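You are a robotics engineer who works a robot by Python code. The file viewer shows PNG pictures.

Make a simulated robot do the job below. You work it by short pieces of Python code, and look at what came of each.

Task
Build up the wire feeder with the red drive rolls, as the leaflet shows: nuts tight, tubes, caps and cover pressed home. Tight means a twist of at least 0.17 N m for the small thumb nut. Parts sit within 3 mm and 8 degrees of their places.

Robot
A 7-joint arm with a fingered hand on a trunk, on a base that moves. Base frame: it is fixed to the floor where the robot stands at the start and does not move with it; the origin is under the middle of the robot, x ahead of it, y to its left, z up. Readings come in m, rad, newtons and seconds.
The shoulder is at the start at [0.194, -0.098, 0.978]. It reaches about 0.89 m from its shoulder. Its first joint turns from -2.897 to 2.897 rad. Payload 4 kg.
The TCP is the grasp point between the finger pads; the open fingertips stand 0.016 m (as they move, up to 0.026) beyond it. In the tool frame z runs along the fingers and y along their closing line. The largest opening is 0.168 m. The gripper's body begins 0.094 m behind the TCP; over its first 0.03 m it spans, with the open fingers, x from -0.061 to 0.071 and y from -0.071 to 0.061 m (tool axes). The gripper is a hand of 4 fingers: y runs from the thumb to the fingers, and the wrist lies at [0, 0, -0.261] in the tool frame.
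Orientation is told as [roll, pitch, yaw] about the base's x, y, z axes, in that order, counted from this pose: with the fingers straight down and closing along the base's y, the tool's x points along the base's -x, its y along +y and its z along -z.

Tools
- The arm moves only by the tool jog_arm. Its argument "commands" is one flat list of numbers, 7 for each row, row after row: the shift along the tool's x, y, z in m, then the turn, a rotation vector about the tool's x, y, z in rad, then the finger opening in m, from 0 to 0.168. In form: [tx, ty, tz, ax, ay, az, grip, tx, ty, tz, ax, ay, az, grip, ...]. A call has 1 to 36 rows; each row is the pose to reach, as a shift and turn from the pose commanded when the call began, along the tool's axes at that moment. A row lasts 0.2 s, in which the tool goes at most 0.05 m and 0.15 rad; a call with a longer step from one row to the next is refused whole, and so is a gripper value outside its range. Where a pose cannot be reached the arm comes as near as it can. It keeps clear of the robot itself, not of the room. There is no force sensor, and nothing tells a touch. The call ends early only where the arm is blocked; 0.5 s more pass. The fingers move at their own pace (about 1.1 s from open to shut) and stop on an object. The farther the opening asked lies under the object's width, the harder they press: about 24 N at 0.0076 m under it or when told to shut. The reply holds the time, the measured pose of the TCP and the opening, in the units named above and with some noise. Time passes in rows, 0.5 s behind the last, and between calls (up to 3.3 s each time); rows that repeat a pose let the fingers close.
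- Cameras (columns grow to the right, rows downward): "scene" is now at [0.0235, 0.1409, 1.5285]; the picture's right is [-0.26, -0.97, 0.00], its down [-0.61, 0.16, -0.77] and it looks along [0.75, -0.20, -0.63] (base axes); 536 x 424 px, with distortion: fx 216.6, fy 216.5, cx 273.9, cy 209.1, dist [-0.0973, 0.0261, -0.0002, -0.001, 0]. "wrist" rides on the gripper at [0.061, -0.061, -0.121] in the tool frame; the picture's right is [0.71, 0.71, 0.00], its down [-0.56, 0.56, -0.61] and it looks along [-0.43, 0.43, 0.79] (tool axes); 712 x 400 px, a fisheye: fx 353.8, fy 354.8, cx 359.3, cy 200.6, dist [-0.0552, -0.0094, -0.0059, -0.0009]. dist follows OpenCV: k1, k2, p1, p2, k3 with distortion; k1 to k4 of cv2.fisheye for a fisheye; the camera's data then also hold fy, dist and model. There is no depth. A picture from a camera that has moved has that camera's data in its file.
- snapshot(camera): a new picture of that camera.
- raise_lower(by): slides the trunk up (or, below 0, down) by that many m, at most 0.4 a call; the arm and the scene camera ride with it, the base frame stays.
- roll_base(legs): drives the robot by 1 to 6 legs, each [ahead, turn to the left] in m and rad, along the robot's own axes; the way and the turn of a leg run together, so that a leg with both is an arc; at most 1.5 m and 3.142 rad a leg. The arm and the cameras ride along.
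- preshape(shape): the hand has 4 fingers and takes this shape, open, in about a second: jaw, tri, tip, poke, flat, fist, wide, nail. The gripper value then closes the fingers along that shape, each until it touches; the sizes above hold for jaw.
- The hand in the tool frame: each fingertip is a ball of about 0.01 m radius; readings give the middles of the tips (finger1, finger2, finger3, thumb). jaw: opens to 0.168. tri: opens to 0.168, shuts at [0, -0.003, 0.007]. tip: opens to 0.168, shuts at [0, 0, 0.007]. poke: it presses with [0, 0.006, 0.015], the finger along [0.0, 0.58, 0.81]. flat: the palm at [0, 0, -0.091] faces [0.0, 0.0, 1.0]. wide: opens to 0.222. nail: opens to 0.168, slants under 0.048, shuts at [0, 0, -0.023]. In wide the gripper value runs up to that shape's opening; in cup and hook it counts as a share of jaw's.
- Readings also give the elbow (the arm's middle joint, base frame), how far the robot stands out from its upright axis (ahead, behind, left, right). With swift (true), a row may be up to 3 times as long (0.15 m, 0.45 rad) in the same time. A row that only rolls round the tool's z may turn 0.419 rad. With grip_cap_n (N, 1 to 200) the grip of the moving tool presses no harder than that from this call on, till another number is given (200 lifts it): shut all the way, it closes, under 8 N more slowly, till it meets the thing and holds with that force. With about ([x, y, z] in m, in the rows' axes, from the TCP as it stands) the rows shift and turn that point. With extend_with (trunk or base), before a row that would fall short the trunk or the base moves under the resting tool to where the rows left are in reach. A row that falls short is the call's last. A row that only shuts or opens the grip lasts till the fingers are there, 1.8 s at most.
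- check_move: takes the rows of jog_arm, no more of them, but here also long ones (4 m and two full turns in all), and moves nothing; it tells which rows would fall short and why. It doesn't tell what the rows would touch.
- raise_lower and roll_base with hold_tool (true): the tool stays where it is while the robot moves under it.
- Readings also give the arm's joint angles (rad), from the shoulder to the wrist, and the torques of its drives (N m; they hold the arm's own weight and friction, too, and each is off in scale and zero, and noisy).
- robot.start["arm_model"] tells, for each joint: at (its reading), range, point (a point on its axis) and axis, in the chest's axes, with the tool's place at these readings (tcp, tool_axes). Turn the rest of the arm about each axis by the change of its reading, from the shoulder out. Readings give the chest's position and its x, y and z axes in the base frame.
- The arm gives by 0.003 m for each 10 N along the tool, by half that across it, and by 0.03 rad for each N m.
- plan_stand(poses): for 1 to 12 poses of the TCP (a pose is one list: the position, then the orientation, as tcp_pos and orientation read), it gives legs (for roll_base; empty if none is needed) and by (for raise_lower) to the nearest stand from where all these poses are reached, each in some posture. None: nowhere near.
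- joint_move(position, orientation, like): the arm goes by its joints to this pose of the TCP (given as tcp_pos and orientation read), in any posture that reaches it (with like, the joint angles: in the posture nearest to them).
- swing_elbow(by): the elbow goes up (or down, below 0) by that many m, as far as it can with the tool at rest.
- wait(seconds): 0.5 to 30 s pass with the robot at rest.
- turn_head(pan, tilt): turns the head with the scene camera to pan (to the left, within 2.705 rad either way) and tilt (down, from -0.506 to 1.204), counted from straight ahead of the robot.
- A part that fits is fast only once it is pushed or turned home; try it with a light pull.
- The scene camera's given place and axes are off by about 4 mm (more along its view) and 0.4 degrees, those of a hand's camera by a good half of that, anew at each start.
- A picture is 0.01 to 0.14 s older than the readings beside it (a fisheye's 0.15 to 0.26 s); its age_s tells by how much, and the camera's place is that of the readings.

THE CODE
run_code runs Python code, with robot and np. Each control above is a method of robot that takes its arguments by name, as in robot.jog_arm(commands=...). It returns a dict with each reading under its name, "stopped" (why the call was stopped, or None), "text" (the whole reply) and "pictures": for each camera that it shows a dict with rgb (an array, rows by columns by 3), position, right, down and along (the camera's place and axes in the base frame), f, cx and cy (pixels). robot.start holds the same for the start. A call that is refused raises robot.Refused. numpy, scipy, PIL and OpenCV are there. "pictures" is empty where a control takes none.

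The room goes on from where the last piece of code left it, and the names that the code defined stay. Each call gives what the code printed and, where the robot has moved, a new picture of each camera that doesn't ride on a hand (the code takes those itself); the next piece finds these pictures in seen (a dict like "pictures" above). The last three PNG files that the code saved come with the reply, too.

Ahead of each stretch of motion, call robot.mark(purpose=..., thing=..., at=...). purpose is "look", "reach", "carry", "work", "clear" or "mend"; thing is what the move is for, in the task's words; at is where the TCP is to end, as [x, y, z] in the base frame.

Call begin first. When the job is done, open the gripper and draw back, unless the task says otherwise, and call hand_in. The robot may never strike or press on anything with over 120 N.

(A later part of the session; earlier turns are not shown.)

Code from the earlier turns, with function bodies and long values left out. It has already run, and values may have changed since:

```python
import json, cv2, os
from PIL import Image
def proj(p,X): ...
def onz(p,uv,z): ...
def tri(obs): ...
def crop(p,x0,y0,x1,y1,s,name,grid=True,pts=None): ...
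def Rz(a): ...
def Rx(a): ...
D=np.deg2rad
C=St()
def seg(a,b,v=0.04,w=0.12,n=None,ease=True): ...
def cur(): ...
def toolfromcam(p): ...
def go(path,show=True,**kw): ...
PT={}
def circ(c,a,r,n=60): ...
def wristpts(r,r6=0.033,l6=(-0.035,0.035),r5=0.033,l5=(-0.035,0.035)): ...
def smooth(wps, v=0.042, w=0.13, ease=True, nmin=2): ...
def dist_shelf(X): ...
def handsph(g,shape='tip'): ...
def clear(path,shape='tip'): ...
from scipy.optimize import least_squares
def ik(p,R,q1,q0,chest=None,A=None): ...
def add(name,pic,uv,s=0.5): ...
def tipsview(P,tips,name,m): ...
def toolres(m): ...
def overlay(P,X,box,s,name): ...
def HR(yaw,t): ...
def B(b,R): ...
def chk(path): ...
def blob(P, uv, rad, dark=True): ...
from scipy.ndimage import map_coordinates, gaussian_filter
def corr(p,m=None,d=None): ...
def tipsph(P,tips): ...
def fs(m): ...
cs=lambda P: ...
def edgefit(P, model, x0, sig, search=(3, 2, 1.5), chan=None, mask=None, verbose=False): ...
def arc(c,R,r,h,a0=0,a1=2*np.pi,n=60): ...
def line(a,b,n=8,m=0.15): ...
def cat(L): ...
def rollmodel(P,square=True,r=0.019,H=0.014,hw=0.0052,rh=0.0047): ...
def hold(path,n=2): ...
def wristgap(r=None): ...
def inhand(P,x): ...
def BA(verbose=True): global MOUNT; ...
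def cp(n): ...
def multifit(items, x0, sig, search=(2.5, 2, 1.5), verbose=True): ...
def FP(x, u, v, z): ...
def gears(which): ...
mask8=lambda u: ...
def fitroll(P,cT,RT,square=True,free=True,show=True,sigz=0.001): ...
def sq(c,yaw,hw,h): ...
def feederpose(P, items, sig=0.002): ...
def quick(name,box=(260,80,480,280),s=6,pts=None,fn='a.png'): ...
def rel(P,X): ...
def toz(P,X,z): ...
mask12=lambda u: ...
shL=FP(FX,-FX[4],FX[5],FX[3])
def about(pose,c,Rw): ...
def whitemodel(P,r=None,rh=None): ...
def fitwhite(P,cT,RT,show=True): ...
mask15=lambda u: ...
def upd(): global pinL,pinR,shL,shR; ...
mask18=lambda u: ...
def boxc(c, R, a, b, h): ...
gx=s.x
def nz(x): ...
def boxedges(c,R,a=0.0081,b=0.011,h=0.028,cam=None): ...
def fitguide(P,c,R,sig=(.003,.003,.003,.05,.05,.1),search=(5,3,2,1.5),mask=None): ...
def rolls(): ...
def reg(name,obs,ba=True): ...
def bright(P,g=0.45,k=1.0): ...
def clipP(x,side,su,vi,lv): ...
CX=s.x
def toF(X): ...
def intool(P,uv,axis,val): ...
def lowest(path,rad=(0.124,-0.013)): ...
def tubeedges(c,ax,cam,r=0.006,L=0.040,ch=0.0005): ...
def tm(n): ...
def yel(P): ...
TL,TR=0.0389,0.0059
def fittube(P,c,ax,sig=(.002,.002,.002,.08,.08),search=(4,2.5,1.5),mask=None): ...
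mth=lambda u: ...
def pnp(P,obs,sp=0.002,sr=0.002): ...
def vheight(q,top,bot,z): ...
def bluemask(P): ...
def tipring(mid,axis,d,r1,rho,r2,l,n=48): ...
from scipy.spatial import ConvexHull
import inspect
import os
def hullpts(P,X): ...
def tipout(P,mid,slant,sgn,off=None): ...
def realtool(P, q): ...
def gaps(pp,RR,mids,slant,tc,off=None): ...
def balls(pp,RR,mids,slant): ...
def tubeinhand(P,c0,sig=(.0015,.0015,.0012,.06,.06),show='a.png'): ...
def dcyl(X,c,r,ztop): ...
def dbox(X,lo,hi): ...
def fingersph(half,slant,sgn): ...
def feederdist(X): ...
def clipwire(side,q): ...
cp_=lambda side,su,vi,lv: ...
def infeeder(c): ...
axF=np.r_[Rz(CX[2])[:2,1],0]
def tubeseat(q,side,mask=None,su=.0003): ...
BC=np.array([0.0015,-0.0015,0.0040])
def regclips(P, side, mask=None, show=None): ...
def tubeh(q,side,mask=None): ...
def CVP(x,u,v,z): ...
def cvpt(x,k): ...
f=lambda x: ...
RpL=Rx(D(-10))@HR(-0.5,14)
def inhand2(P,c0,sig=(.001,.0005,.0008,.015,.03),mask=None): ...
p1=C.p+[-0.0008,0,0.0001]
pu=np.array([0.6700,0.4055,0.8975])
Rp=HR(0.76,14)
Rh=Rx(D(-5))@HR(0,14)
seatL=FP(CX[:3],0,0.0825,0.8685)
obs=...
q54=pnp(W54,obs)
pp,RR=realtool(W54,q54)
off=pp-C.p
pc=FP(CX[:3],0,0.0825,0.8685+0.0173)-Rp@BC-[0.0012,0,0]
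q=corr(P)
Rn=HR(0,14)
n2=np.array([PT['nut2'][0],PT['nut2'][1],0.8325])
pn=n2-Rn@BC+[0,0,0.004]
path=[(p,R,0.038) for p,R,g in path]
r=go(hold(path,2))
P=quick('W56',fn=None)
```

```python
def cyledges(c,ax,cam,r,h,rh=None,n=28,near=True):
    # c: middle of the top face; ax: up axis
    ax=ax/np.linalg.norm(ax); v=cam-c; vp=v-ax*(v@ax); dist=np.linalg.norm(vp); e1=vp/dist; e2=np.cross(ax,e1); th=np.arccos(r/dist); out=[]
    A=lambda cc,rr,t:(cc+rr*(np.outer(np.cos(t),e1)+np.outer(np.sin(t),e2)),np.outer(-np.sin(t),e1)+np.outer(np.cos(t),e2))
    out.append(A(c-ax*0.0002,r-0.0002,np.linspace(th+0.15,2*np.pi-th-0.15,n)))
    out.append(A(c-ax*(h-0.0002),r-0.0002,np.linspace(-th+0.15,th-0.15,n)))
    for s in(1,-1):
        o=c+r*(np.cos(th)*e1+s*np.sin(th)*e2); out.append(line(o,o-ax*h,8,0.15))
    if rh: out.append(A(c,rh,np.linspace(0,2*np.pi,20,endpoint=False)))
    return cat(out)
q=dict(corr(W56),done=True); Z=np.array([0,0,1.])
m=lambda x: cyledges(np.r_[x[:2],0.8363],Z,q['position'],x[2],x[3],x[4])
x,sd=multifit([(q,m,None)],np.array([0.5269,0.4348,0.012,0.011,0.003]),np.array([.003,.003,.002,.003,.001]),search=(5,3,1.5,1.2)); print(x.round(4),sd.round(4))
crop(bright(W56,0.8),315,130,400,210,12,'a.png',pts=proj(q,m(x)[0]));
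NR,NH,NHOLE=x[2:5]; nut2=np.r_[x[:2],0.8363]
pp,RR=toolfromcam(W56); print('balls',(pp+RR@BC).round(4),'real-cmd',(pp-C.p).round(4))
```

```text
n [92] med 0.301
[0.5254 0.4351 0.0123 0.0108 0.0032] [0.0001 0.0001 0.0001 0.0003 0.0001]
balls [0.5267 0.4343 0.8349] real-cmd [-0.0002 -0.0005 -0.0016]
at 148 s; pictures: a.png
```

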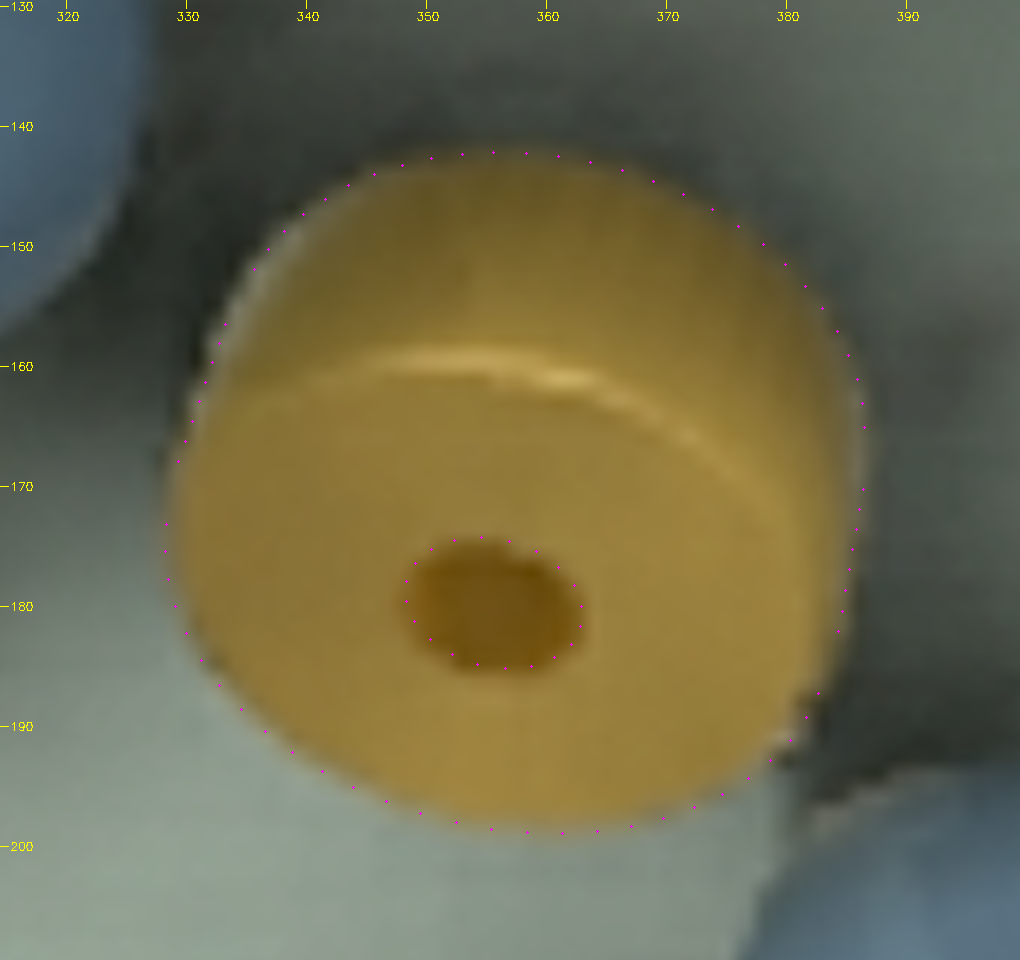

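```python
pg=C.p+[-0.0009,0.0007,-0.0014]
robot.mark(purpose='reach',thing='thumb nut',at=list(pg))
path=[(pg,Rn,0.031),(pg,Rn,0.018)]+[(pg+[0,0,dz],Rn,0.018) for dz in(0.001,0.007,0.018,0.032)]
r=go(path,grip_cap_n=12); print(r['fingertips'])
assert 0.021<r['width']<0.027
nT=BC+Rn.T@np.array([0,0,0.0023])    # middle of the nut's top face in the tool frame (first guess)
NTOT=0.0166
stL=np.r_[PT['shaftL'][:2],0.8835]; print(stL,shL)
Rs=HR(48,14); hov=stL+[0,0,NTOT+0.005]-Rs@nT
robot.mark(purpose='carry',thing='thumb nut',at=list(hov-[0,0,0.008]))
path=smooth([cur(),(np.array([0.560,0.415,0.905]),HR(16,14),0.018),(np.array([0.625,0.375,0.917]),HR(42,14),0.018),(hov,Rs,0.018)],v=0.03,w=0.13)
print(len(path),clear([(p,R,0.025) for p,R,g in path])); chk(path)
r=go(hold(path,2)); print(r['fingertips'],wristgap())
P=quick('W57',fn=None); q=corr(P); pp,RR=toolfromcam(P)
keys=['shaftL','pinL','pinR','shaftR','postF','postB']
print(dict(zip(keys,proj(q,[PT[k] for k in keys]).round(1).tolist())))
crop(bright(P,0.7),290,70,450,230,7,'a.png',pts=np.vstack([proj(q,cyledges(pp+RR@nT,RR@Rn.T@Z,q['position'],NR,NH,NHOLE)[0]),proj(q,[PT[k] for k in keys]),proj(q,circ(np.r_[shL[:2],0.8766],Z,0.019))]));
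Image.fromarray(bright(P,0.7)['rgb']).resize((1424,800),Image.BICUBIC).save('b.png')
```

```text
t 150.4 tcp [0.526  0.439  0.8708] err mm [-0.5  2.  -0.5] rot err deg [-0.11 -0.04  0.14] w 0.0239 
 q [0.913, -2.066, 0.63, 1.557, 0.34, 0.836, -0.642] tau [-0.17, 0.57, -14.84, -6.28, 0.65, -0.05, 0.06] trunk [-0.551, 0.039]
[[0.1016, -0.0004, 0.0037], [-0.0004, 0.02, 0.0059], [-0.0988, 0.0001, 0.0043], [-0.0004, -0.0181, 0.0047]]
[0.64935127 0.36007698 0.8835    ] [0.64953264 0.35965097 0.86056508]
8 [0.151 0.134 0.117 0.098 0.077 0.053 0.027 0.015]
t 153.1 tcp [0.6479 0.3624 0.9074] err mm [-0.7  1.   0.4] rot err deg [-0.06  0.13  0.14] w 0.0238 
 q [1.002, -1.648, 0.565, 1.51, -0.052, 0.826, -1.677] tau [-0.17, 0.48, -15.1, -6.9, -0.07, -0.29, 0.03] trunk [-0.551, 0.039]
[[0.099, 0.0001, 0.004], [0.0002, 0.0215, 0.0062], [-0.1001, 0.0002, 0.0034], [-0.0003, -0.018, 0.0058]] 0.0106
{'shaftL': [357.7, 146.5], 'pinL': [275.8, 139.5], 'pinR': [256.8, -19.9], 'shaftR': [364.2, -21.2], 'postF': [427.8, 115.2], 'postB': [184.8, 94.2]}
at 153 s; pictures: scene, a.png, b.png
```

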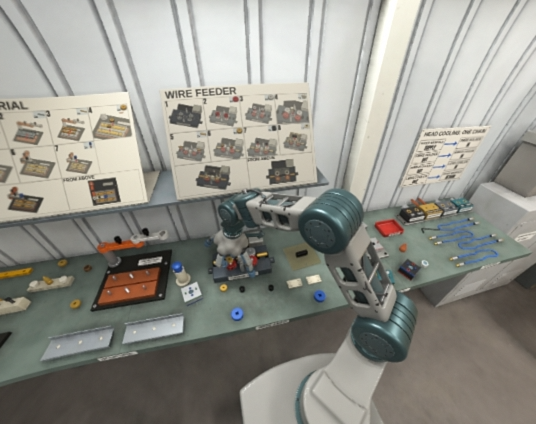

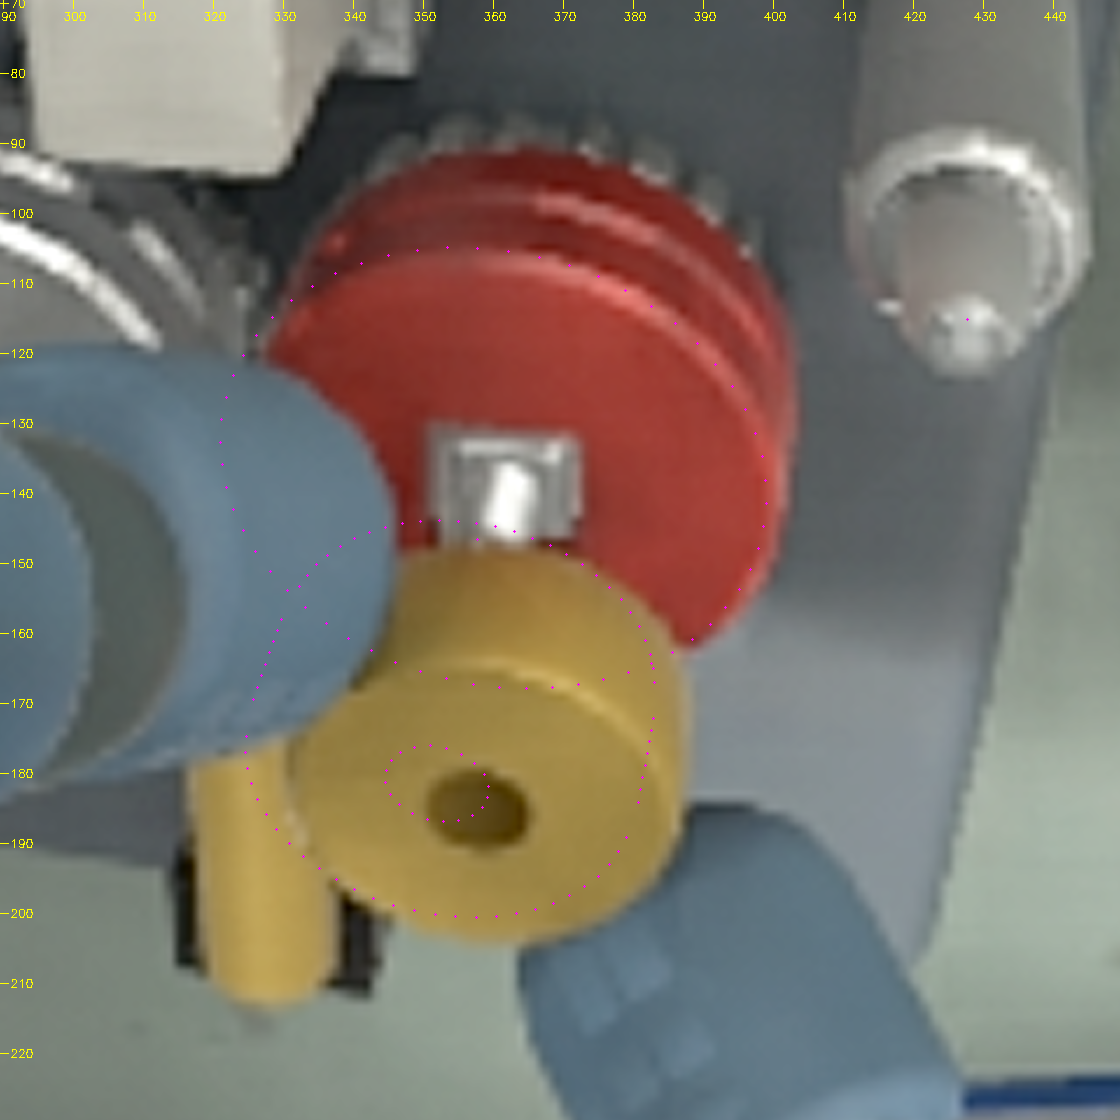

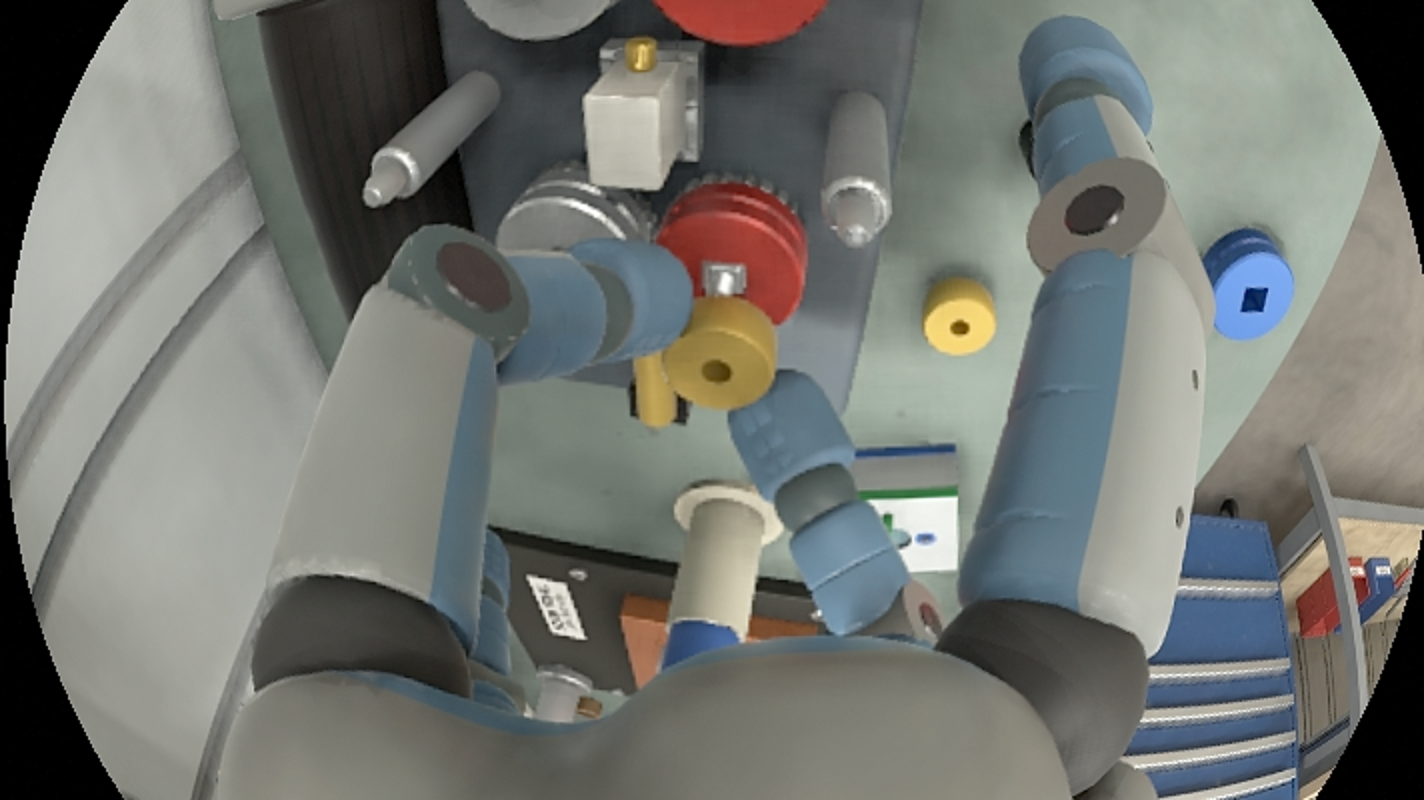

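```python
def nutinhand(P,c0,a0,sig=(.003,.003,.001,.05,.05),mask=None,show=None,search=(8,4,2,1.5)):
    pp,RR=toolfromcam(P); q=dict(corr(P),done=True)
    def m(x):
        a=a0+np.array([x[3],x[4],0]); return cyledges(pp+RR@x[:3],RR@a,q['position'],NR,NH,NHOLE)
    x,sd=multifit([(q,m,mask)],np.r_[c0,0,0],np.array(sig),search=search)
    a=a0+np.array([x[3],x[4],0]); a/=np.linalg.norm(a)
    print('nut in hand',x[:3].round(4),'tilt',np.rad2deg(x[3:]).round(1),'sd',(sd[:3]*1000).round(2),np.rad2deg(sd[3:]).round(1))
    if show: crop(bright(P,0.7),315,130,405,215,11,show,pts=proj(q,m(x)[0]))
    return x[:3],a
nA=Rn.T@Z
nT1,nA1=nutinhand(W57,nT+[0.0005,0.003,0],nA,mask=lambda u:~((u[:,0]<348)&(u[:,1]<173)),show='a.png',search=(3,2,1.5))
def regroll(P,c,mask=None,pts=(),show=None):
    # camera fix from the outline of a red roll (and point landmarks)
    q=corr(P); X,T=cyledges(np.r_[c[:2],0.8766],Z,q['position'],0.019,0.016,n=40); X,T=X[:40],T[:40]
    X2,T2=cyledges(np.r_[c[:2],0.8766],Z,q['position'],0.019,0.016,n=40); X=X2; T=T2
    im=gaussian_filter(P['rgb'].astype(float),(0.6,0.6,0)); red=(im[...,0]-im[...,1])/(im.sum(2)+30); d=np.zeros(6)
    for sr in(4,2,1.5):
        q=corr(P,None,d); u=proj(q,X); t=proj(q,X+T*1e-4)-u; t/=np.linalg.norm(t,axis=1)[:,None]; n=np.c_[-t[:,1],t[:,0]]
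        ds=np.arange(-sr-.5,sr+.51,.1); ps=u[:,None]+ds[None,:,None]*n[:,None]; pr=map_coordinates(im[...,0]-im[...,1],[ps[...,1],ps[...,0]],order=3)
        g=np.abs(pr[:,10:]-pr[:,:-10]); k=g.argmax(1); ok=(k>0)&(k<g.shape[1]-1)&(g.max(1)>5)
        if mask is not None: ok&=mask(u)
        tg=u+ds[5:-5][k][:,None]*n
        def f(d):
            qq=corr(P,None,d); return np.r_[((proj(qq,X)-tg)*n).sum(1)[ok]/0.8,np.ravel([(proj(qq,PT[k] if isinstance(k,str) else k)[0]-uv)/s for k,uv,s in pts]),d/0.002]
        s=least_squares(f,d,loss='soft_l1',x_scale=1e-3); d=s.x
    print('roll fix',(d*1000).round(2),'n',ok.sum(),'res',(np.median(np.abs(s.fun[:ok.sum()]))*.8).round(2))
    q=corr(P,None,d); q['done']=True
    if show: crop(bright(P,0.7),300,70,450,180,7,show,pts=proj(q,np.vstack([X[ok],circ(np.r_[c[:2],0.8766],Z,0.003,12)])))
    return q
q57=regroll(W57,shL,mask=lambda u:(u[:,1]<160)&~((u[:,0]<349)&(u[:,1]>117))&~((u[:,0]<384)&(u[:,1]>144)),pts=[('postF',(427.6,116),.7),('postB',(186,95.5),1.0)],show='b.png')
pp,RR=realtool(W57,q57); top=pp+RR@nT1; ax=RR@nA1; bot=top-ax*NTOT
print('real-cmd',(pp-C.p).round(4),'axis',np.rad2deg(ax[:2]).round(1),'hub bottom - stud tip',(bot-np.r_[shL[:2],0.8835]).round(4),(bot-stL).round(4))
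```

```text
n [74] med 0.21
nut in hand [0.0022 0.0008 0.0003] tilt [2.3 1.1] sd [0.3  0.33 0.68] [1.  1.1]
roll fix [ 1.   -0.88 -0.25 -1.17 -0.87 -0.83] n 58 res 0.18
real-cmd [-0.0003  0.001  -0.0015] axis [-2.3 -0.7] hub bottom - stud tip [-0.0027  0.002   0.0046] [-0.0025  0.0016  0.0046]
at 153 s; pictures: a.png, b.png
```

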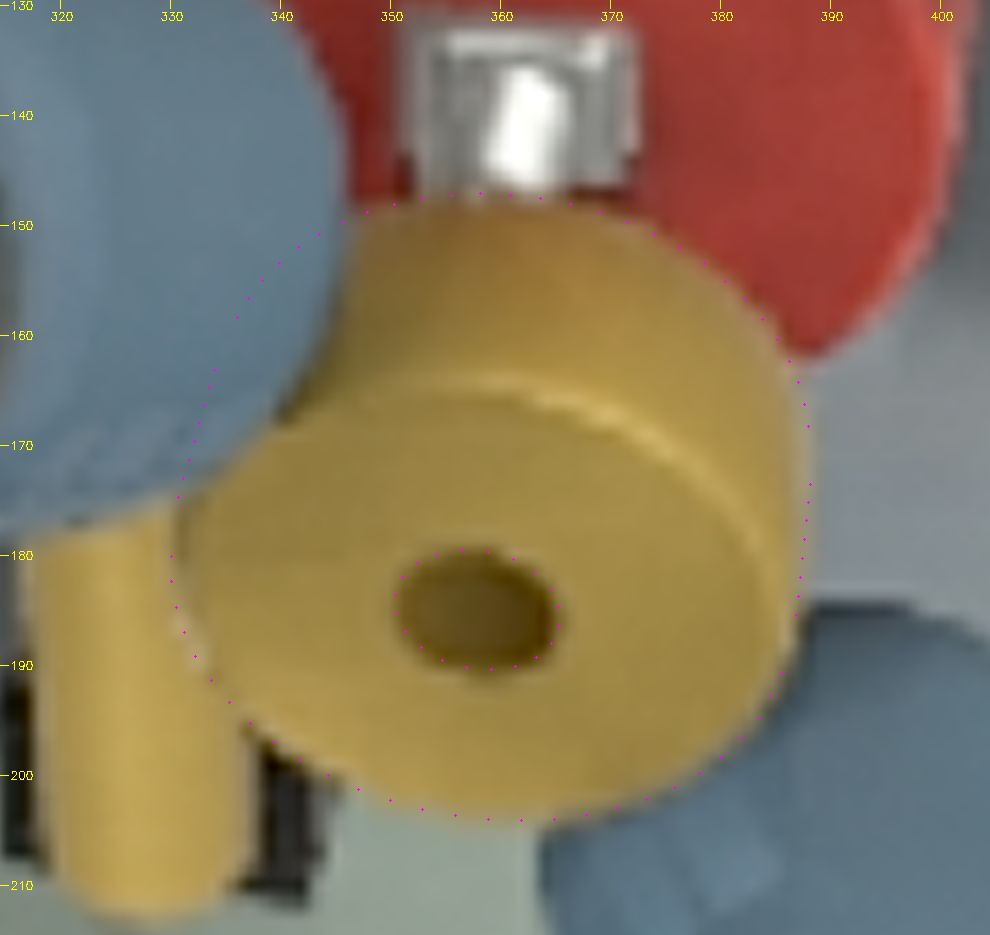

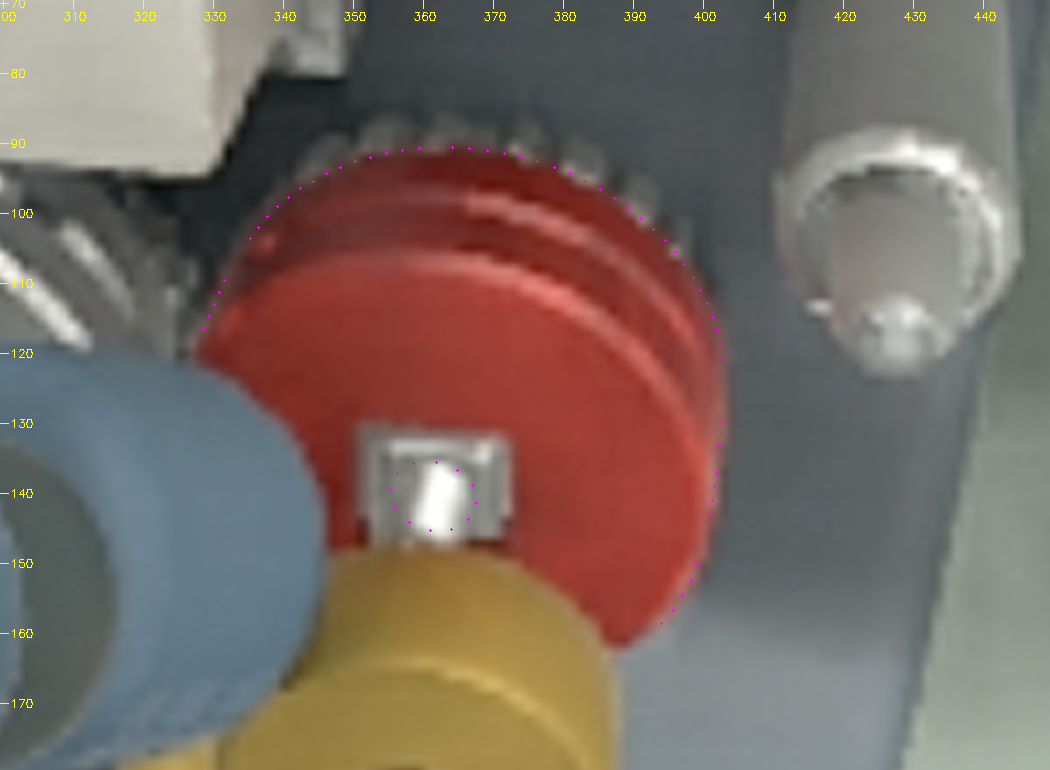

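```python
d=np.array([0.0028,-0.0018,0]); p0=C.p+d
path=[(p0+[0,0,-0.001],Rs,0.018),(p0+[0,0,-0.003],Rs,0.018),(p0+[0,0,-0.005],Rs,0.018),(p0+[0,0,-0.007],Rs,0.018),(p0+[0,0,-0.009],Rs,0.018)]
r=go(hold(path,2)); print(r['fingertips'],wristgap())
P=quick('W58',fn=None)
nT2,nA2=nutinhand(P,nT1,nA,mask=lambda u:~((u[:,0]<348)&(u[:,1]<173)),search=(3,2,1.5))
q58=regroll(P,shL,mask=lambda u:(u[:,1]<168)&~((u[:,0]<349)&(u[:,1]>117))&~((u[:,0]<389)&(u[:,1]>144)))
pp,RR=realtool(P,q58); top=pp+RR@nT2; ax=RR@nA2; bot=top-ax*NTOT
print('real-cmd',(pp-C.p).round(4),'axis',np.rad2deg(ax[:2]).round(1),'hub bottom - stud tip',(bot-np.r_[shL[:2],0.8835]).round(4))
crop(bright(P,0.7),300,85,450,225,7,'a.png');
```

```text
t 154.9 tcp [0.6503 0.3617 0.8979] err mm [-1.1  2.1 -0.1] rot err deg [-0.05 -0.03  0.23] w 0.0233 
 q [1.004, -1.641, 0.583, 1.515, -0.054, 0.803, -1.686] tau [1.18, 0.46, -14.95, -5.67, 0.16, 0.45, 0.07] trunk [-0.551, 0.039]
[[0.0979, 0.0003, 0.004], [-0.0002, 0.0195, 0.0066], [-0.0983, 0.0, 0.0048], [-0.0003, -0.018, 0.0058]] 0.0083
n [76] med 0.189
nut in hand [ 0.0017  0.0005 -0.0004] tilt [-0.8  1.1] sd [0.27 0.3  0.6 ] [0.9 1. ]
roll fix [ 0.4  -0.16 -1.87  0.11 -0.06  0.  ] n 49 res 0.19
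real-cmd [-0.      0.0023 -0.0031] axis [-0.4  1.3] hub bottom - stud tip [ 0.0004  0.0009 -0.0051]
at 155 s; pictures: scene, a.png
```

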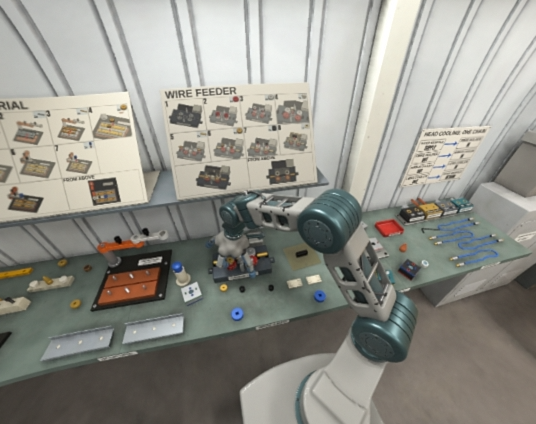

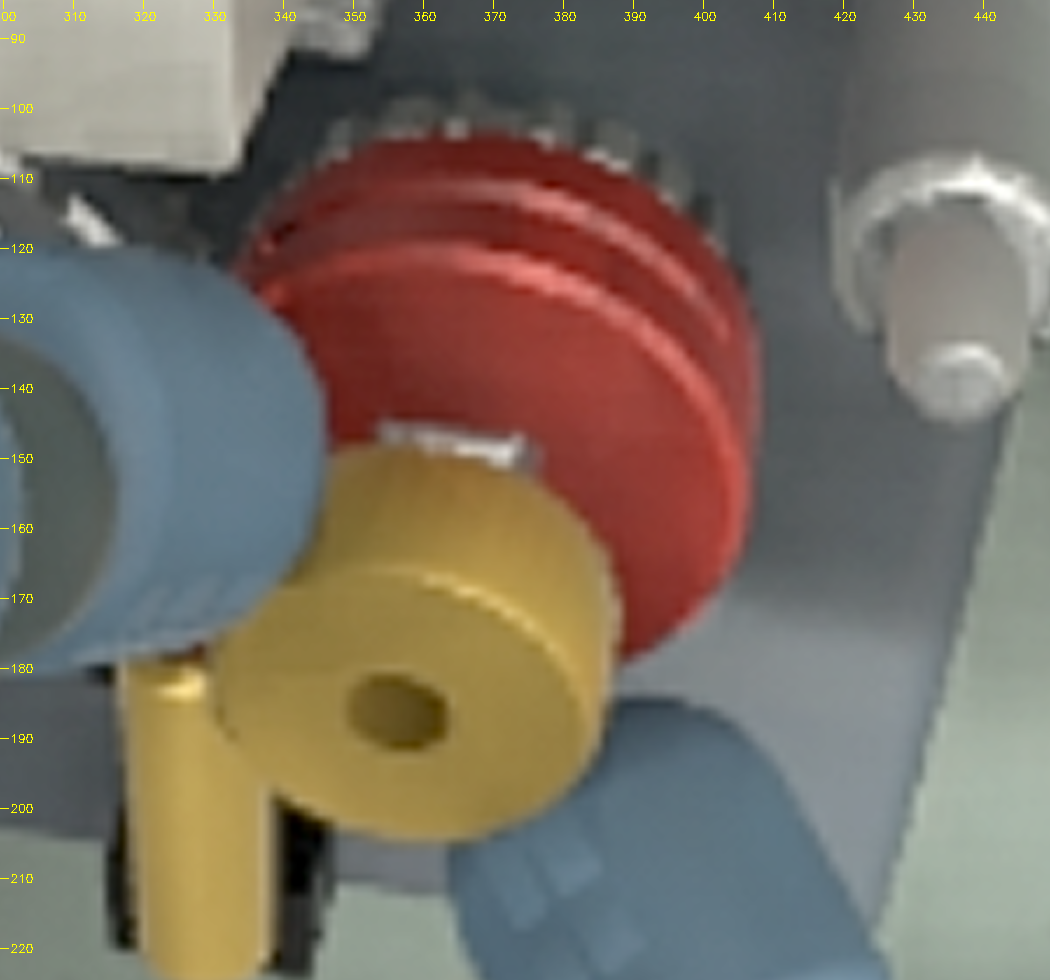

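```python
q=corr(W58)
keys=['postF','postB','postFsh','postBsh','nut1','blue1','blue2','sock1','sock2','sock3','sock4']
U=proj(q,[PT[k] for k in keys]); print(dict(zip(keys,U.round(1).tolist())))
print({k:PT[k].round(4) for k in keys})
gcor=np.array([FP(CX[:3],su*0.0082,sv*0.0109,0.885) for su in(-1,1) for sv in(-1,1)])
tiles=[crop(bright(W58,0.7),x0,y0,x0+80,y0+80,7,'/tmp/t.png',pts=np.vstack([U,proj(q,gcor)])) for x0,y0 in((395,95),(140,70),(275,45),(440,125),(585,115),(430,225))]
Image.fromarray(np.vstack([np.hstack(tiles[:3]),np.hstack(tiles[3:])])).save('a.png'); os.remove('/tmp/t.png')
print(toolfromcam(W58)[0].round(4),C.p.round(4))
```

```text
{'postF': [438.2, 136.0], 'postB': [181.3, 109.0], 'postFsh': [438.1, 119.3], 'postBsh': [194.0, 95.0], 'nut1': [484.8, 174.6], 'blue1': [577.3, -46.3], 'blue2': [633.1, 161.5], 'sock1': [354.3, 32.4], 'sock2': [352.5, 89.3], 'sock3': [303.8, 85.2], 'sock4': [301.2, 28.8]}
{'postF': array([0.6226, 0.3198, 0.9088]), 'postB': array([0.7172, 0.321 , 0.9087]), 'postFsh': array([0.6226, 0.3197, 0.8993]), 'postBsh': array([0.7167, 0.3206, 0.8993]), 'nut1': array([0.5774, 0.3952, 0.8362]), 'blue1': array([0.4774, 0.0687, 0.8352]), 'blue2': array([0.4736, 0.3564, 0.8352]), 'sock1': array([0.6589, 0.3064, 0.8625]), 'sock2': array([0.6586, 0.3348, 0.8625]), 'sock3': array([0.6817, 0.3353, 0.8625]), 'sock4': array([0.682 , 0.3064, 0.8625])}
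[0.651  0.3621 0.8969] [0.6514 0.3596 0.898 ]
at 155 s; pictures: a.png
```

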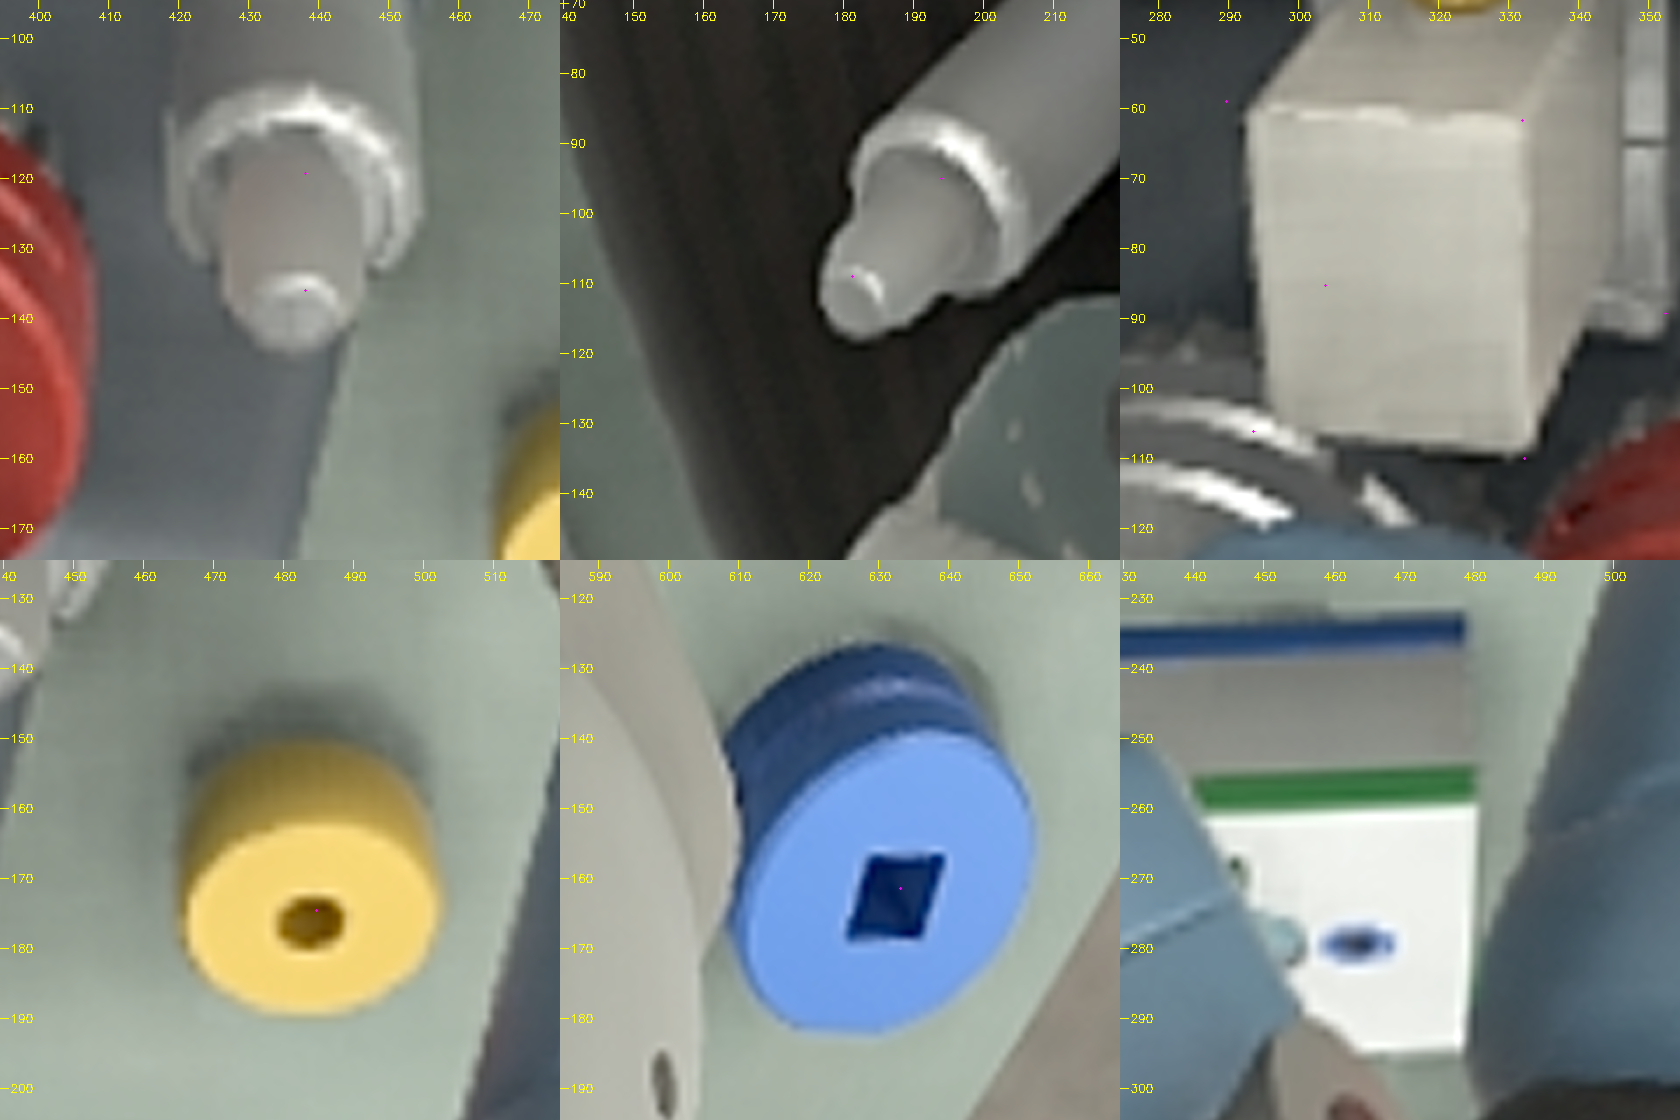

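```python
q58=regroll(W58,shL,mask=lambda u:(u[:,1]<168)&~((u[:,0]<349)&(u[:,1]>117))&~((u[:,0]<389)&(u[:,1]>144)),pts=[('postF',(436.3,139.2),.5),('postB',(181.8,112),.6),('nut1',(484,176.3),.4),('blue2',(632.4,162.7),.5)])
pp,RR=realtool(W58,q58); top=pp+RR@nT2; ax=RR@nA2; bot=top-ax*NTOT
print('real-cmd',(pp-C.p).round(4),'top',top.round(4),'hub bottom - stud tip',(bot-np.r_[shL[:2],0.8835]).round(4))
gt=[tri([(q58,a),(q57,b)]) for a,b in(((333,109.3),(329.5,94.5)),)]
print(onz(q58,[(293,60.5),(332,62),(333,109.3)],0.885).round(4))
def feederdist2(X,nuts=()):
    d=list(feederdist(X))
    U=(X[:,:2]-CX[:2])@Rz(CX[2])[:2,:2]; Y=np.c_[U,X[:,2]]
    d.append(dbox(Y,(-.0085,-.0112,.85),(.0085,.0112,.885)))
    for c in(PT['postF'],PT['postB']): d+=[dcyl(X,c,0.006,0.8998),dcyl(X,c,0.0035,0.9095)]
    d.append(dbox(Y,(-.0595,-.113,.8),(.062,.113,.857)))
    d.append(dbox(np.c_[Y[:,0],np.abs(Y[:,1]),Y[:,2]],(-.004,.063,.85),(.004,.102,.8744)))
    for c,zt in nuts: d.append(dcyl(X,c,0.0123,zt))
    return np.array(d)
NAMES='rR rL wR wL studR studL pinR pinL clipI clipO guide pF pFt pB pBt deck tube n1 n2 n3 n4'.split()
def fingersph2(half,sgn,slant=31,ctr=(0.0015,-0.0005)):
    axis=np.array([0,-sgn*np.sin(D(slant)),np.cos(D(slant))]); c=np.array([ctr[0],ctr[1]+sgn*half,0.0037])
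    return np.array([np.r_[c-axis*s,r] for s,r in((0,.0112),(.004,.0118),(.008,.0125),(.011,.0128),(.019,.0105),(.028,.0122),(.036,.0122),(.045,.012))])
def fclear(p,R,half,nuts=(),spare=((0.098,0.002),(0.11,-0.004),(0.124,-0.014))):
    S=np.vstack([fingersph2(half,1),fingersph2(half,-1)]+[[[sg*a,0,b,0.011]] for sg in(1,-1) for a,b in spare])
    d=feederdist2(p+S[:,:3]@R.T,nuts)-S[:,3]; i,j=np.unravel_index(d.argmin(),d.shape)
    return round(d.min()*1000,1),NAMES[i],int(j)
for az in range(48,-57,-8):
    p,R,_=about((pp,RR,0),np.r_[shL[:2],0],Rz(D(az-48)))
    print(az,fclear(p,R,0.0232),fclear(p-[0,0,0.002],R,0.0232),fclear(p+[0,0,0.002],R,0.0232),'open',fclear(p,R,0.027),fclear(p+[0,0,0.012],R,0.027))
```

```text
roll fix [ 0.29 -1.15 -0.25 -0.14  0.55 -0.41] n 50 res 0.25
real-cmd [-0.0001  0.0013 -0.0014] top [0.6497 0.36   0.8966] hub bottom - stud tip [ 0.0003 -0.0001 -0.0035]
[[0.6782 0.3099 0.885 ]
 [0.6631 0.3093 0.885 ]
 [0.6625 0.3305 0.885 ]]
48 (np.float64(3.2), 'guide', 9) (np.float64(1.8), 'guide', 9) (np.float64(4.3), 'guide', 8) open (np.float64(1.1), 'guide', 8) (np.float64(10.7), 'guide', 8)
40 (np.float64(1.2), 'guide', 8) (np.float64(-0.0), 'guide', 9) (np.float64(2.5), 'guide', 8) open (np.float64(-1.0), 'guide', 8) (np.float64(9.6), 'guide', 8)
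32 (np.float64(-0.4), 'guide', 8) (np.float64(-1.7), 'guide', 8) (np.float64(1.1), 'guide', 8) open (np.float64(-2.4), 'guide', 8) (np.float64(9.0), 'guide', 8)
24 (np.float64(-1.5), 'guide', 8) (np.float64(-3.0), 'guide', 8) (np.float64(0.2), 'guide', 8) open (np.float64(-3.2), 'guide', 8) (np.float64(8.6), 'guide', 8)
16 (np.float64(-1.2), 'guide', 8) (np.float64(-2.7), 'guide', 8) (np.float64(0.4), 'guide', 8) open (np.float64(-2.7), 'guide', 8) (np.float64(8.8), 'guide', 8)
8 (np.float64(0.3), 'guide', 8) (np.float64(-0.9), 'guide', 8) (np.float64(1.7), 'guide', 8) open (np.float64(-0.6), 'guide', 8) (np.float64(9.8), 'guide', 8)
0 (np.float64(2.7), 'guide', 8) (np.float64(1.7), 'guide', 8) (np.float64(3.9), 'guide', 8) open (np.float64(2.3), 'guide', 8) (np.float64(11.2), 'pFt', 11)
-8 (np.float64(3.4), 'pFt', 13) (np.float64(2.7), 'pFt', 13) (np.float64(4.3), 'pFt', 13) open (np.float64(2.8), 'pFt', 13) (np.float64(6.9), 'pFt', 11)
-16 (np.float64(-0.7), 'pFt', 13) (np.float64(-1.7), 'pFt', 13) (np.float64(0.5), 'pFt', 13) open (np.float64(-2.0), 'pFt', 13) (np.float64(3.1), 'pFt', 11)
-24 (np.float64(-3.1), 'pFt', 13) (np.float64(-4.4), 'pFt', 13) (np.float64(-1.6), 'pFt', 13) open (np.float64(-5.0), 'pFt', 13) (np.float64(0.3), 'pFt', 11)
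-32 (np.float64(-3.1), 'pFt', 13) (np.float64(-4.4), 'pFt', 13) (np.float64(-1.6), 'pFt', 13) open (np.float64(-5.2), 'pFt', 13) (np.float64(-0.9), 'pFt', 11)
-40 (np.float64(-0.7), 'pFt', 13) (np.float64(-1.7), 'pFt', 13) (np.float64(0.5), 'pFt', 13) open (np.float64(-3.2), 'pF', 11) (np.float64(-0.2), 'pFt', 11)
-48 (np.float64(2.2), 'pF', 11) (np.float64(2.1), 'pF', 11) (np.float64(2.6), 'pF', 11) open (np.float64(-0.7), 'pF', 11) (np.float64(2.2), 'pFt', 11)
-56 (np.float64(5.1), 'pF', 11) (np.float64(3.2), 'rL', 0) (np.float64(5.4), 'pF', 11) open (np.float64(2.9), 'pF', 11) (np.float64(5.8), 'pFt', 11)
at 155 s; pictures: none, as the robot has not moved
```

```python
BCn=np.array([0.0018,-0.0012,0.0037])
def nutpose(c,az,zc,t=14,tau=-7):
    R=Rz(D(az))@Rx(D(tau))@HR(0,t); return np.r_[c[:2],zc]-R@BCn,R
def fingersph2(half,sgn,slant=31,ctr=(0.0018,-0.0012)):
    axis=np.array([0,-sgn*np.sin(D(slant)),np.cos(D(slant))]); c=np.array([ctr[0],ctr[1]+sgn*half,0.0037])
    return np.array([np.r_[c-axis*s,r] for s,r in((0,.0112),(.004,.0118),(.008,.0125),(.011,.0128),(.019,.0105),(.028,.0122),(.036,.0122),(.045,.012))])
def wgap(p,R): 
    w=p-0.261*R[:,2]; return round((0.666-w[0]-0.0495)*1000,1)
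print(wgap(C.p,C.R),wristgap())
for az in range(72,-37,-8):
    p,R=nutpose(shL,az,0.8932)
    print(az,fclear(p,R,0.0232),'open',fclear(p,R,0.0265),'open+5',fclear(p+[0,0,0.005],R,0.0265),'wrist',wgap(p,R))
```

```text
7.4 0.0083
72 (np.float64(0.4), 'rR', 16) open (np.float64(0.4), 'rR', 16) open+5 (np.float64(0.4), 'rR', 16) wrist 17.2
64 (np.float64(3.1), 'rL', 0) open (np.float64(3.8), 'deck', 16) open+5 (np.float64(8.6), 'rL', 0) wrist 23.5
56 (np.float64(3.1), 'rL', 0) open (np.float64(4.0), 'rL', 0) open+5 (np.float64(8.6), 'rL', 0) wrist 28.8
48 (np.float64(3.1), 'rL', 0) open (np.float64(3.6), 'guide', 8) open+5 (np.float64(7.8), 'guide', 8) wrist 32.8
40 (np.float64(3.1), 'rL', 0) open (np.float64(2.2), 'guide', 8) open+5 (np.float64(6.6), 'guide', 8) wrist 35.6
32 (np.float64(2.2), 'guide', 8) open (np.float64(1.2), 'guide', 8) open+5 (np.float64(5.9), 'guide', 8) wrist 37.0
24 (np.float64(1.9), 'guide', 8) open (np.float64(0.8), 'guide', 8) open+5 (np.float64(5.7), 'guide', 8) wrist 37.1
16 (np.float64(2.5), 'guide', 8) open (np.float64(1.6), 'guide', 8) open+5 (np.float64(6.2), 'guide', 8) wrist 35.8
8 (np.float64(3.1), 'rL', 0) open (np.float64(3.5), 'guide', 8) open+5 (np.float64(7.6), 'guide', 8) wrist 33.2
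0 (np.float64(3.1), 'rL', 0) open (np.float64(4.0), 'rL', 0) open+5 (np.float64(8.6), 'rL', 0) wrist 29.3
-8 (np.float64(3.1), 'rL', 0) open (np.float64(4.0), 'rL', 0) open+5 (np.float64(6.4), 'pFt', 11) wrist 24.1
-16 (np.float64(3.1), 'rL', 0) open (np.float64(2.2), 'pF', 11) open+5 (np.float64(3.4), 'pFt', 11) wrist 17.9
-24 (np.float64(2.7), 'pFt', 13) open (np.float64(0.5), 'pF', 11) open+5 (np.float64(1.5), 'pFt', 11) wrist 10.6
-32 (np.float64(2.9), 'pF', 11) open (np.float64(0.2), 'pF', 11) open+5 (np.float64(1.1), 'pFt', 11) wrist 2.5
at 155 s; pictures: none, as the robot has not moved
```

```python
OFFL=np.array([0.0003,-0.0008,0.0010])
def npose(c,az,zc,g,off,t=14,tau=-7):
    p,R=nutpose(c,az,zc,t,tau); return (p+off,R,g)
st=npose(shL,66,0.8934,0.031,OFFL)
robot.mark(purpose='work',thing='thumb nut',at=list(st[0]))
path=[(C.p.copy(),C.R.copy(),0.031)]; path+=seg(path[0],st,n=3)
chk(path); r=go(hold(path,2)); print(r['fingertips'],wristgap())
P=quick('W59',fn=None); q=corr(P)
keys=['postF','postB','nut1','blue2','shaftR','pinR','pinL']
U=proj(q,[PT[k] for k in keys]); print(dict(zip(keys,U.round(1).tolist())))
crop(bright(P,0.7),290,80,490,230,6,'a.png',pts=np.vstack([U,proj(q,cyledges(np.r_[shL[:2],0.8966],Z,q['position'],NR,NH,NHOLE)[0]),proj(q,cyledges(np.r_[shL[:2],0.8766],Z,q['position'],0.019,0.016)[0])]));
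```

```text
t 156.8 tcp [0.6476 0.3604 0.8981] err mm [-1.   0.1 -0.1] rot err deg [ 0.18 -0.08 -0.08] w 0.0311 
 q [1.014, -1.684, 0.553, 1.569, 0.005, 0.744, -2.026] tau [0.22, 0.12, -14.57, -6.4, 0.17, -0.29, 0.09] trunk [-0.551, 0.039]
[[0.1246, 0.0, -0.0134], [-0.0004, 0.0239, 0.0055], [-0.1235, 0.0006, -0.0128], [0.0006, -0.0251, 0.0064]] 0.0237
{'postF': [451.5, 164.4], 'postB': [209.1, 55.7], 'nut1': [457.2, 209.9], 'blue2': [597.3, 237.2], 'shaftR': [436.7, 9.1], 'pinR': [329.0, -34.0], 'pinL': [278.4, 131.1]}
at 157 s; pictures: scene, a.png
```

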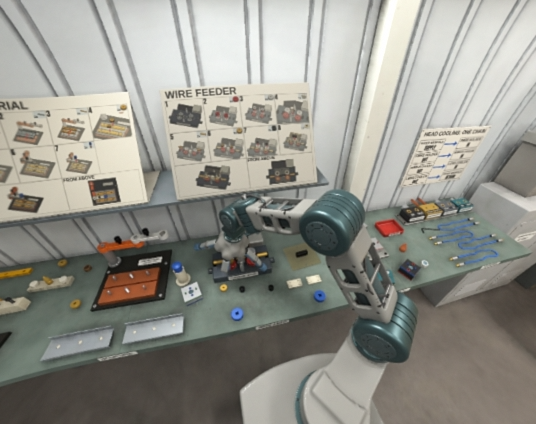

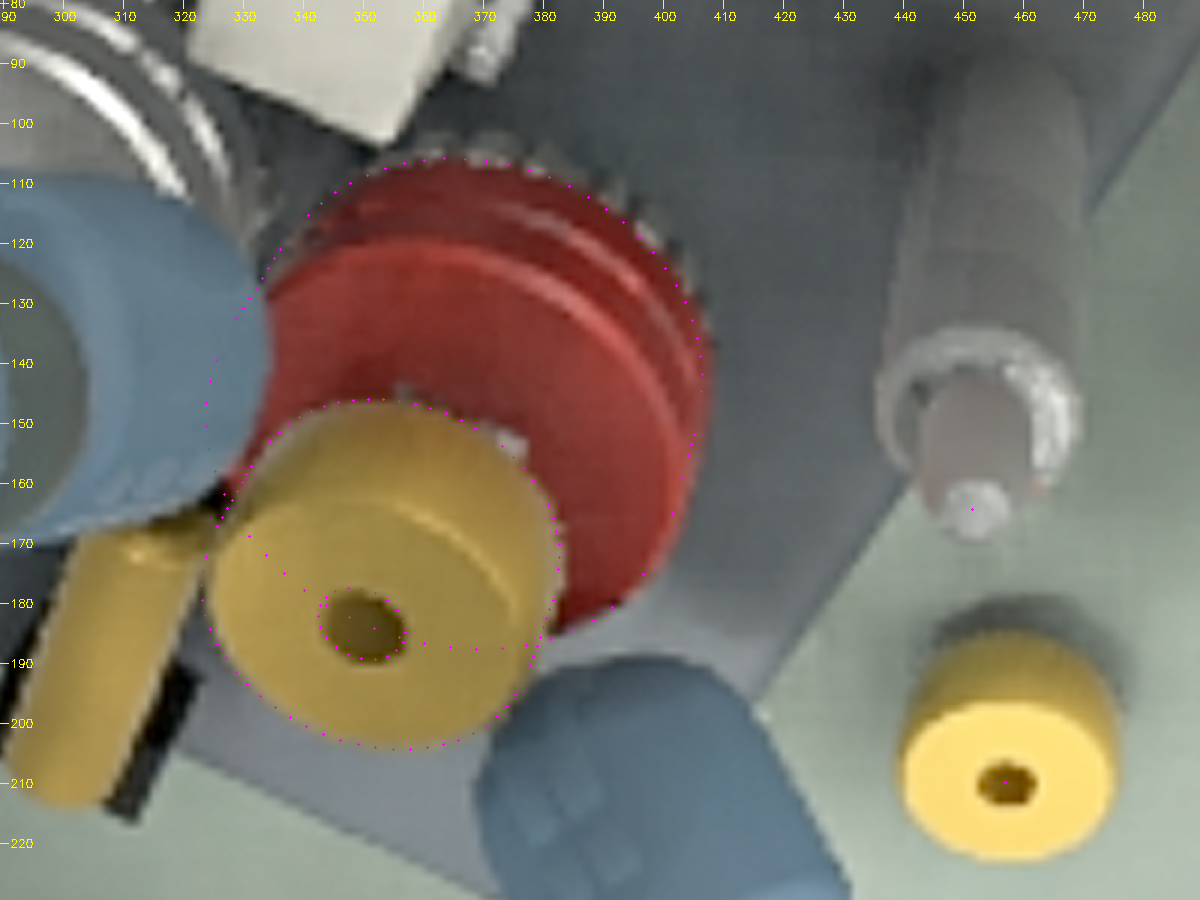

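```python
def nutheight(P,c,z0,show=None):
    q0=corr(P); un=proj(q0,cyledges(np.r_[c[:2],z0],Z,q0['position'],NR+0.0012,NH+0.001)[0]); hn=ConvexHull(un)
    innut=lambda u:(u@hn.equations[:,:2].T+hn.equations[:,2]).max(1)<0
    bm=cv2.dilate(bluemask(P).astype(np.uint8),np.ones((17,17),np.uint8)); nofing=lambda u:bm[np.clip((u[:,1]*4).astype(int),0,1599),np.clip((u[:,0]*4).astype(int),0,2847)]==0
    thumb=lambda u:np.hypot(u[:,0]-305,u[:,1]-143)<38
    import io,contextlib
    with contextlib.redirect_stdout(io.StringIO()):
        q=regroll(P,c,mask=lambda u:~innut(u)&~thumb(u)&(u[:,1]<178))
        m=lambda x: cyledges(np.r_[c[:2]+x[1:3],x[0]],Z,q['position'],NR,NH,NHOLE)
        x,sd=multifit([(q,m,lambda u:~thumb(u))],np.array([z0,0,0]),np.array([.003,.00002,.00002]),search=(4,2,1.5))
        h=lambda x: cyledges(np.r_[c[:2],x[0]],Z,q['position'],NR,NH,NHOLE)
        x,sd=multifit([(q,h,lambda u:~thumb(u))],np.array([z0]),np.array([.003]),search=(4,2,1.5))
    pp,RR=realtool(P,q)
    print('nut top %.5f'%x[0],'pinch centre off',(pp+RR@BCn-np.r_[c[:2],0]).round(4))
    if show: crop(bright(P,0.7),305,95,425,215,8,show,pts=proj(q,h(x)[0]))
    return x[0]
h0=nutheight(W59,shL,0.8966)
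def turn(c,a0,a1,z0,z1,g,off,cap,tau=-7,t=14,w=0.145,nh=1):
    n=int(np.ceil(abs(D(a1-a0))/w)); s=np.arange(1,n+1)/n
    path=[npose(c,a0,z0,g,off,t,tau)]+[npose(c,a0+(a1-a0)*k,z0+(z1-z0)*k,g,off,t,tau) for k in s]
    chk(path); r=go(hold(path,nh),show=False,grip_cap_n=cap)
    print('t',r['clock'],'w',r['width'],'tau',r['joint torques'],'err',((np.array(r['tcp_pos'])-C.p)*1000).round(1),'tips',r['fingertips'][1],r['fingertips'][3],'gap',wristgap()); return r
def back(c,a1,a0,z1,z0,off,g=0.031,tau=-7,t=14,lift=0.004,w=0.145,nh=0):
    n=int(np.ceil(abs(D(a1-a0))/w)); s=np.arange(1,n+1)/n
    path=[npose(c,a1,z1,g,off,t,tau)]+[npose(c,a1+(a0-a1)*k,z1+(z0-z1)*k+lift*np.sin(np.pi*k),g,off,t,tau) for k in s]
    r=go(hold(path,nh),show=False); print('  back: tau',r['joint torques'],'err',((np.array(r['tcp_pos'])-C.p)*1000).round(1)); return r
robot.mark(purpose='work',thing='thumb nut',at=list(npose(shL,-22,0.893,0,OFFL)[0]))
r=turn(shL,66,-22,0.8934,0.8928,0.018,OFFL,14)
P=quick('W60',fn=None); crop(bright(P,0.7),260,80,460,250,5,'b.png')
r=back(shL,-22,66,0.8928,0.8934,OFFL,nh=1)
P=quick('W61',fn=None); h1=nutheight(P,shL,0.8963,'a.png')
```

```text
nut top 0.89665 pinch centre off [-0.000e+00 -2.000e-04  8.927e-01]
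t 160.1 w 0.0235 tau [2.28, 1.18, -16.45, -6.19, 1.14, -0.39, 0.06] err [-0.7  1.5 -0.7] tips [0.0004, 0.019, 0.0052] [0.0001, -0.0191, 0.0061] gap 0.0171
  back: tau [0.64, -0.02, -15.52, -6.24, -0.01, -0.47, 0.09] err [1.8 0.4 0.6]
nut top 0.89684 pinch centre off [ 1.500e-03 -1.000e-04  8.941e-01]
at 163 s; pictures: scene, b.png, a.png
```

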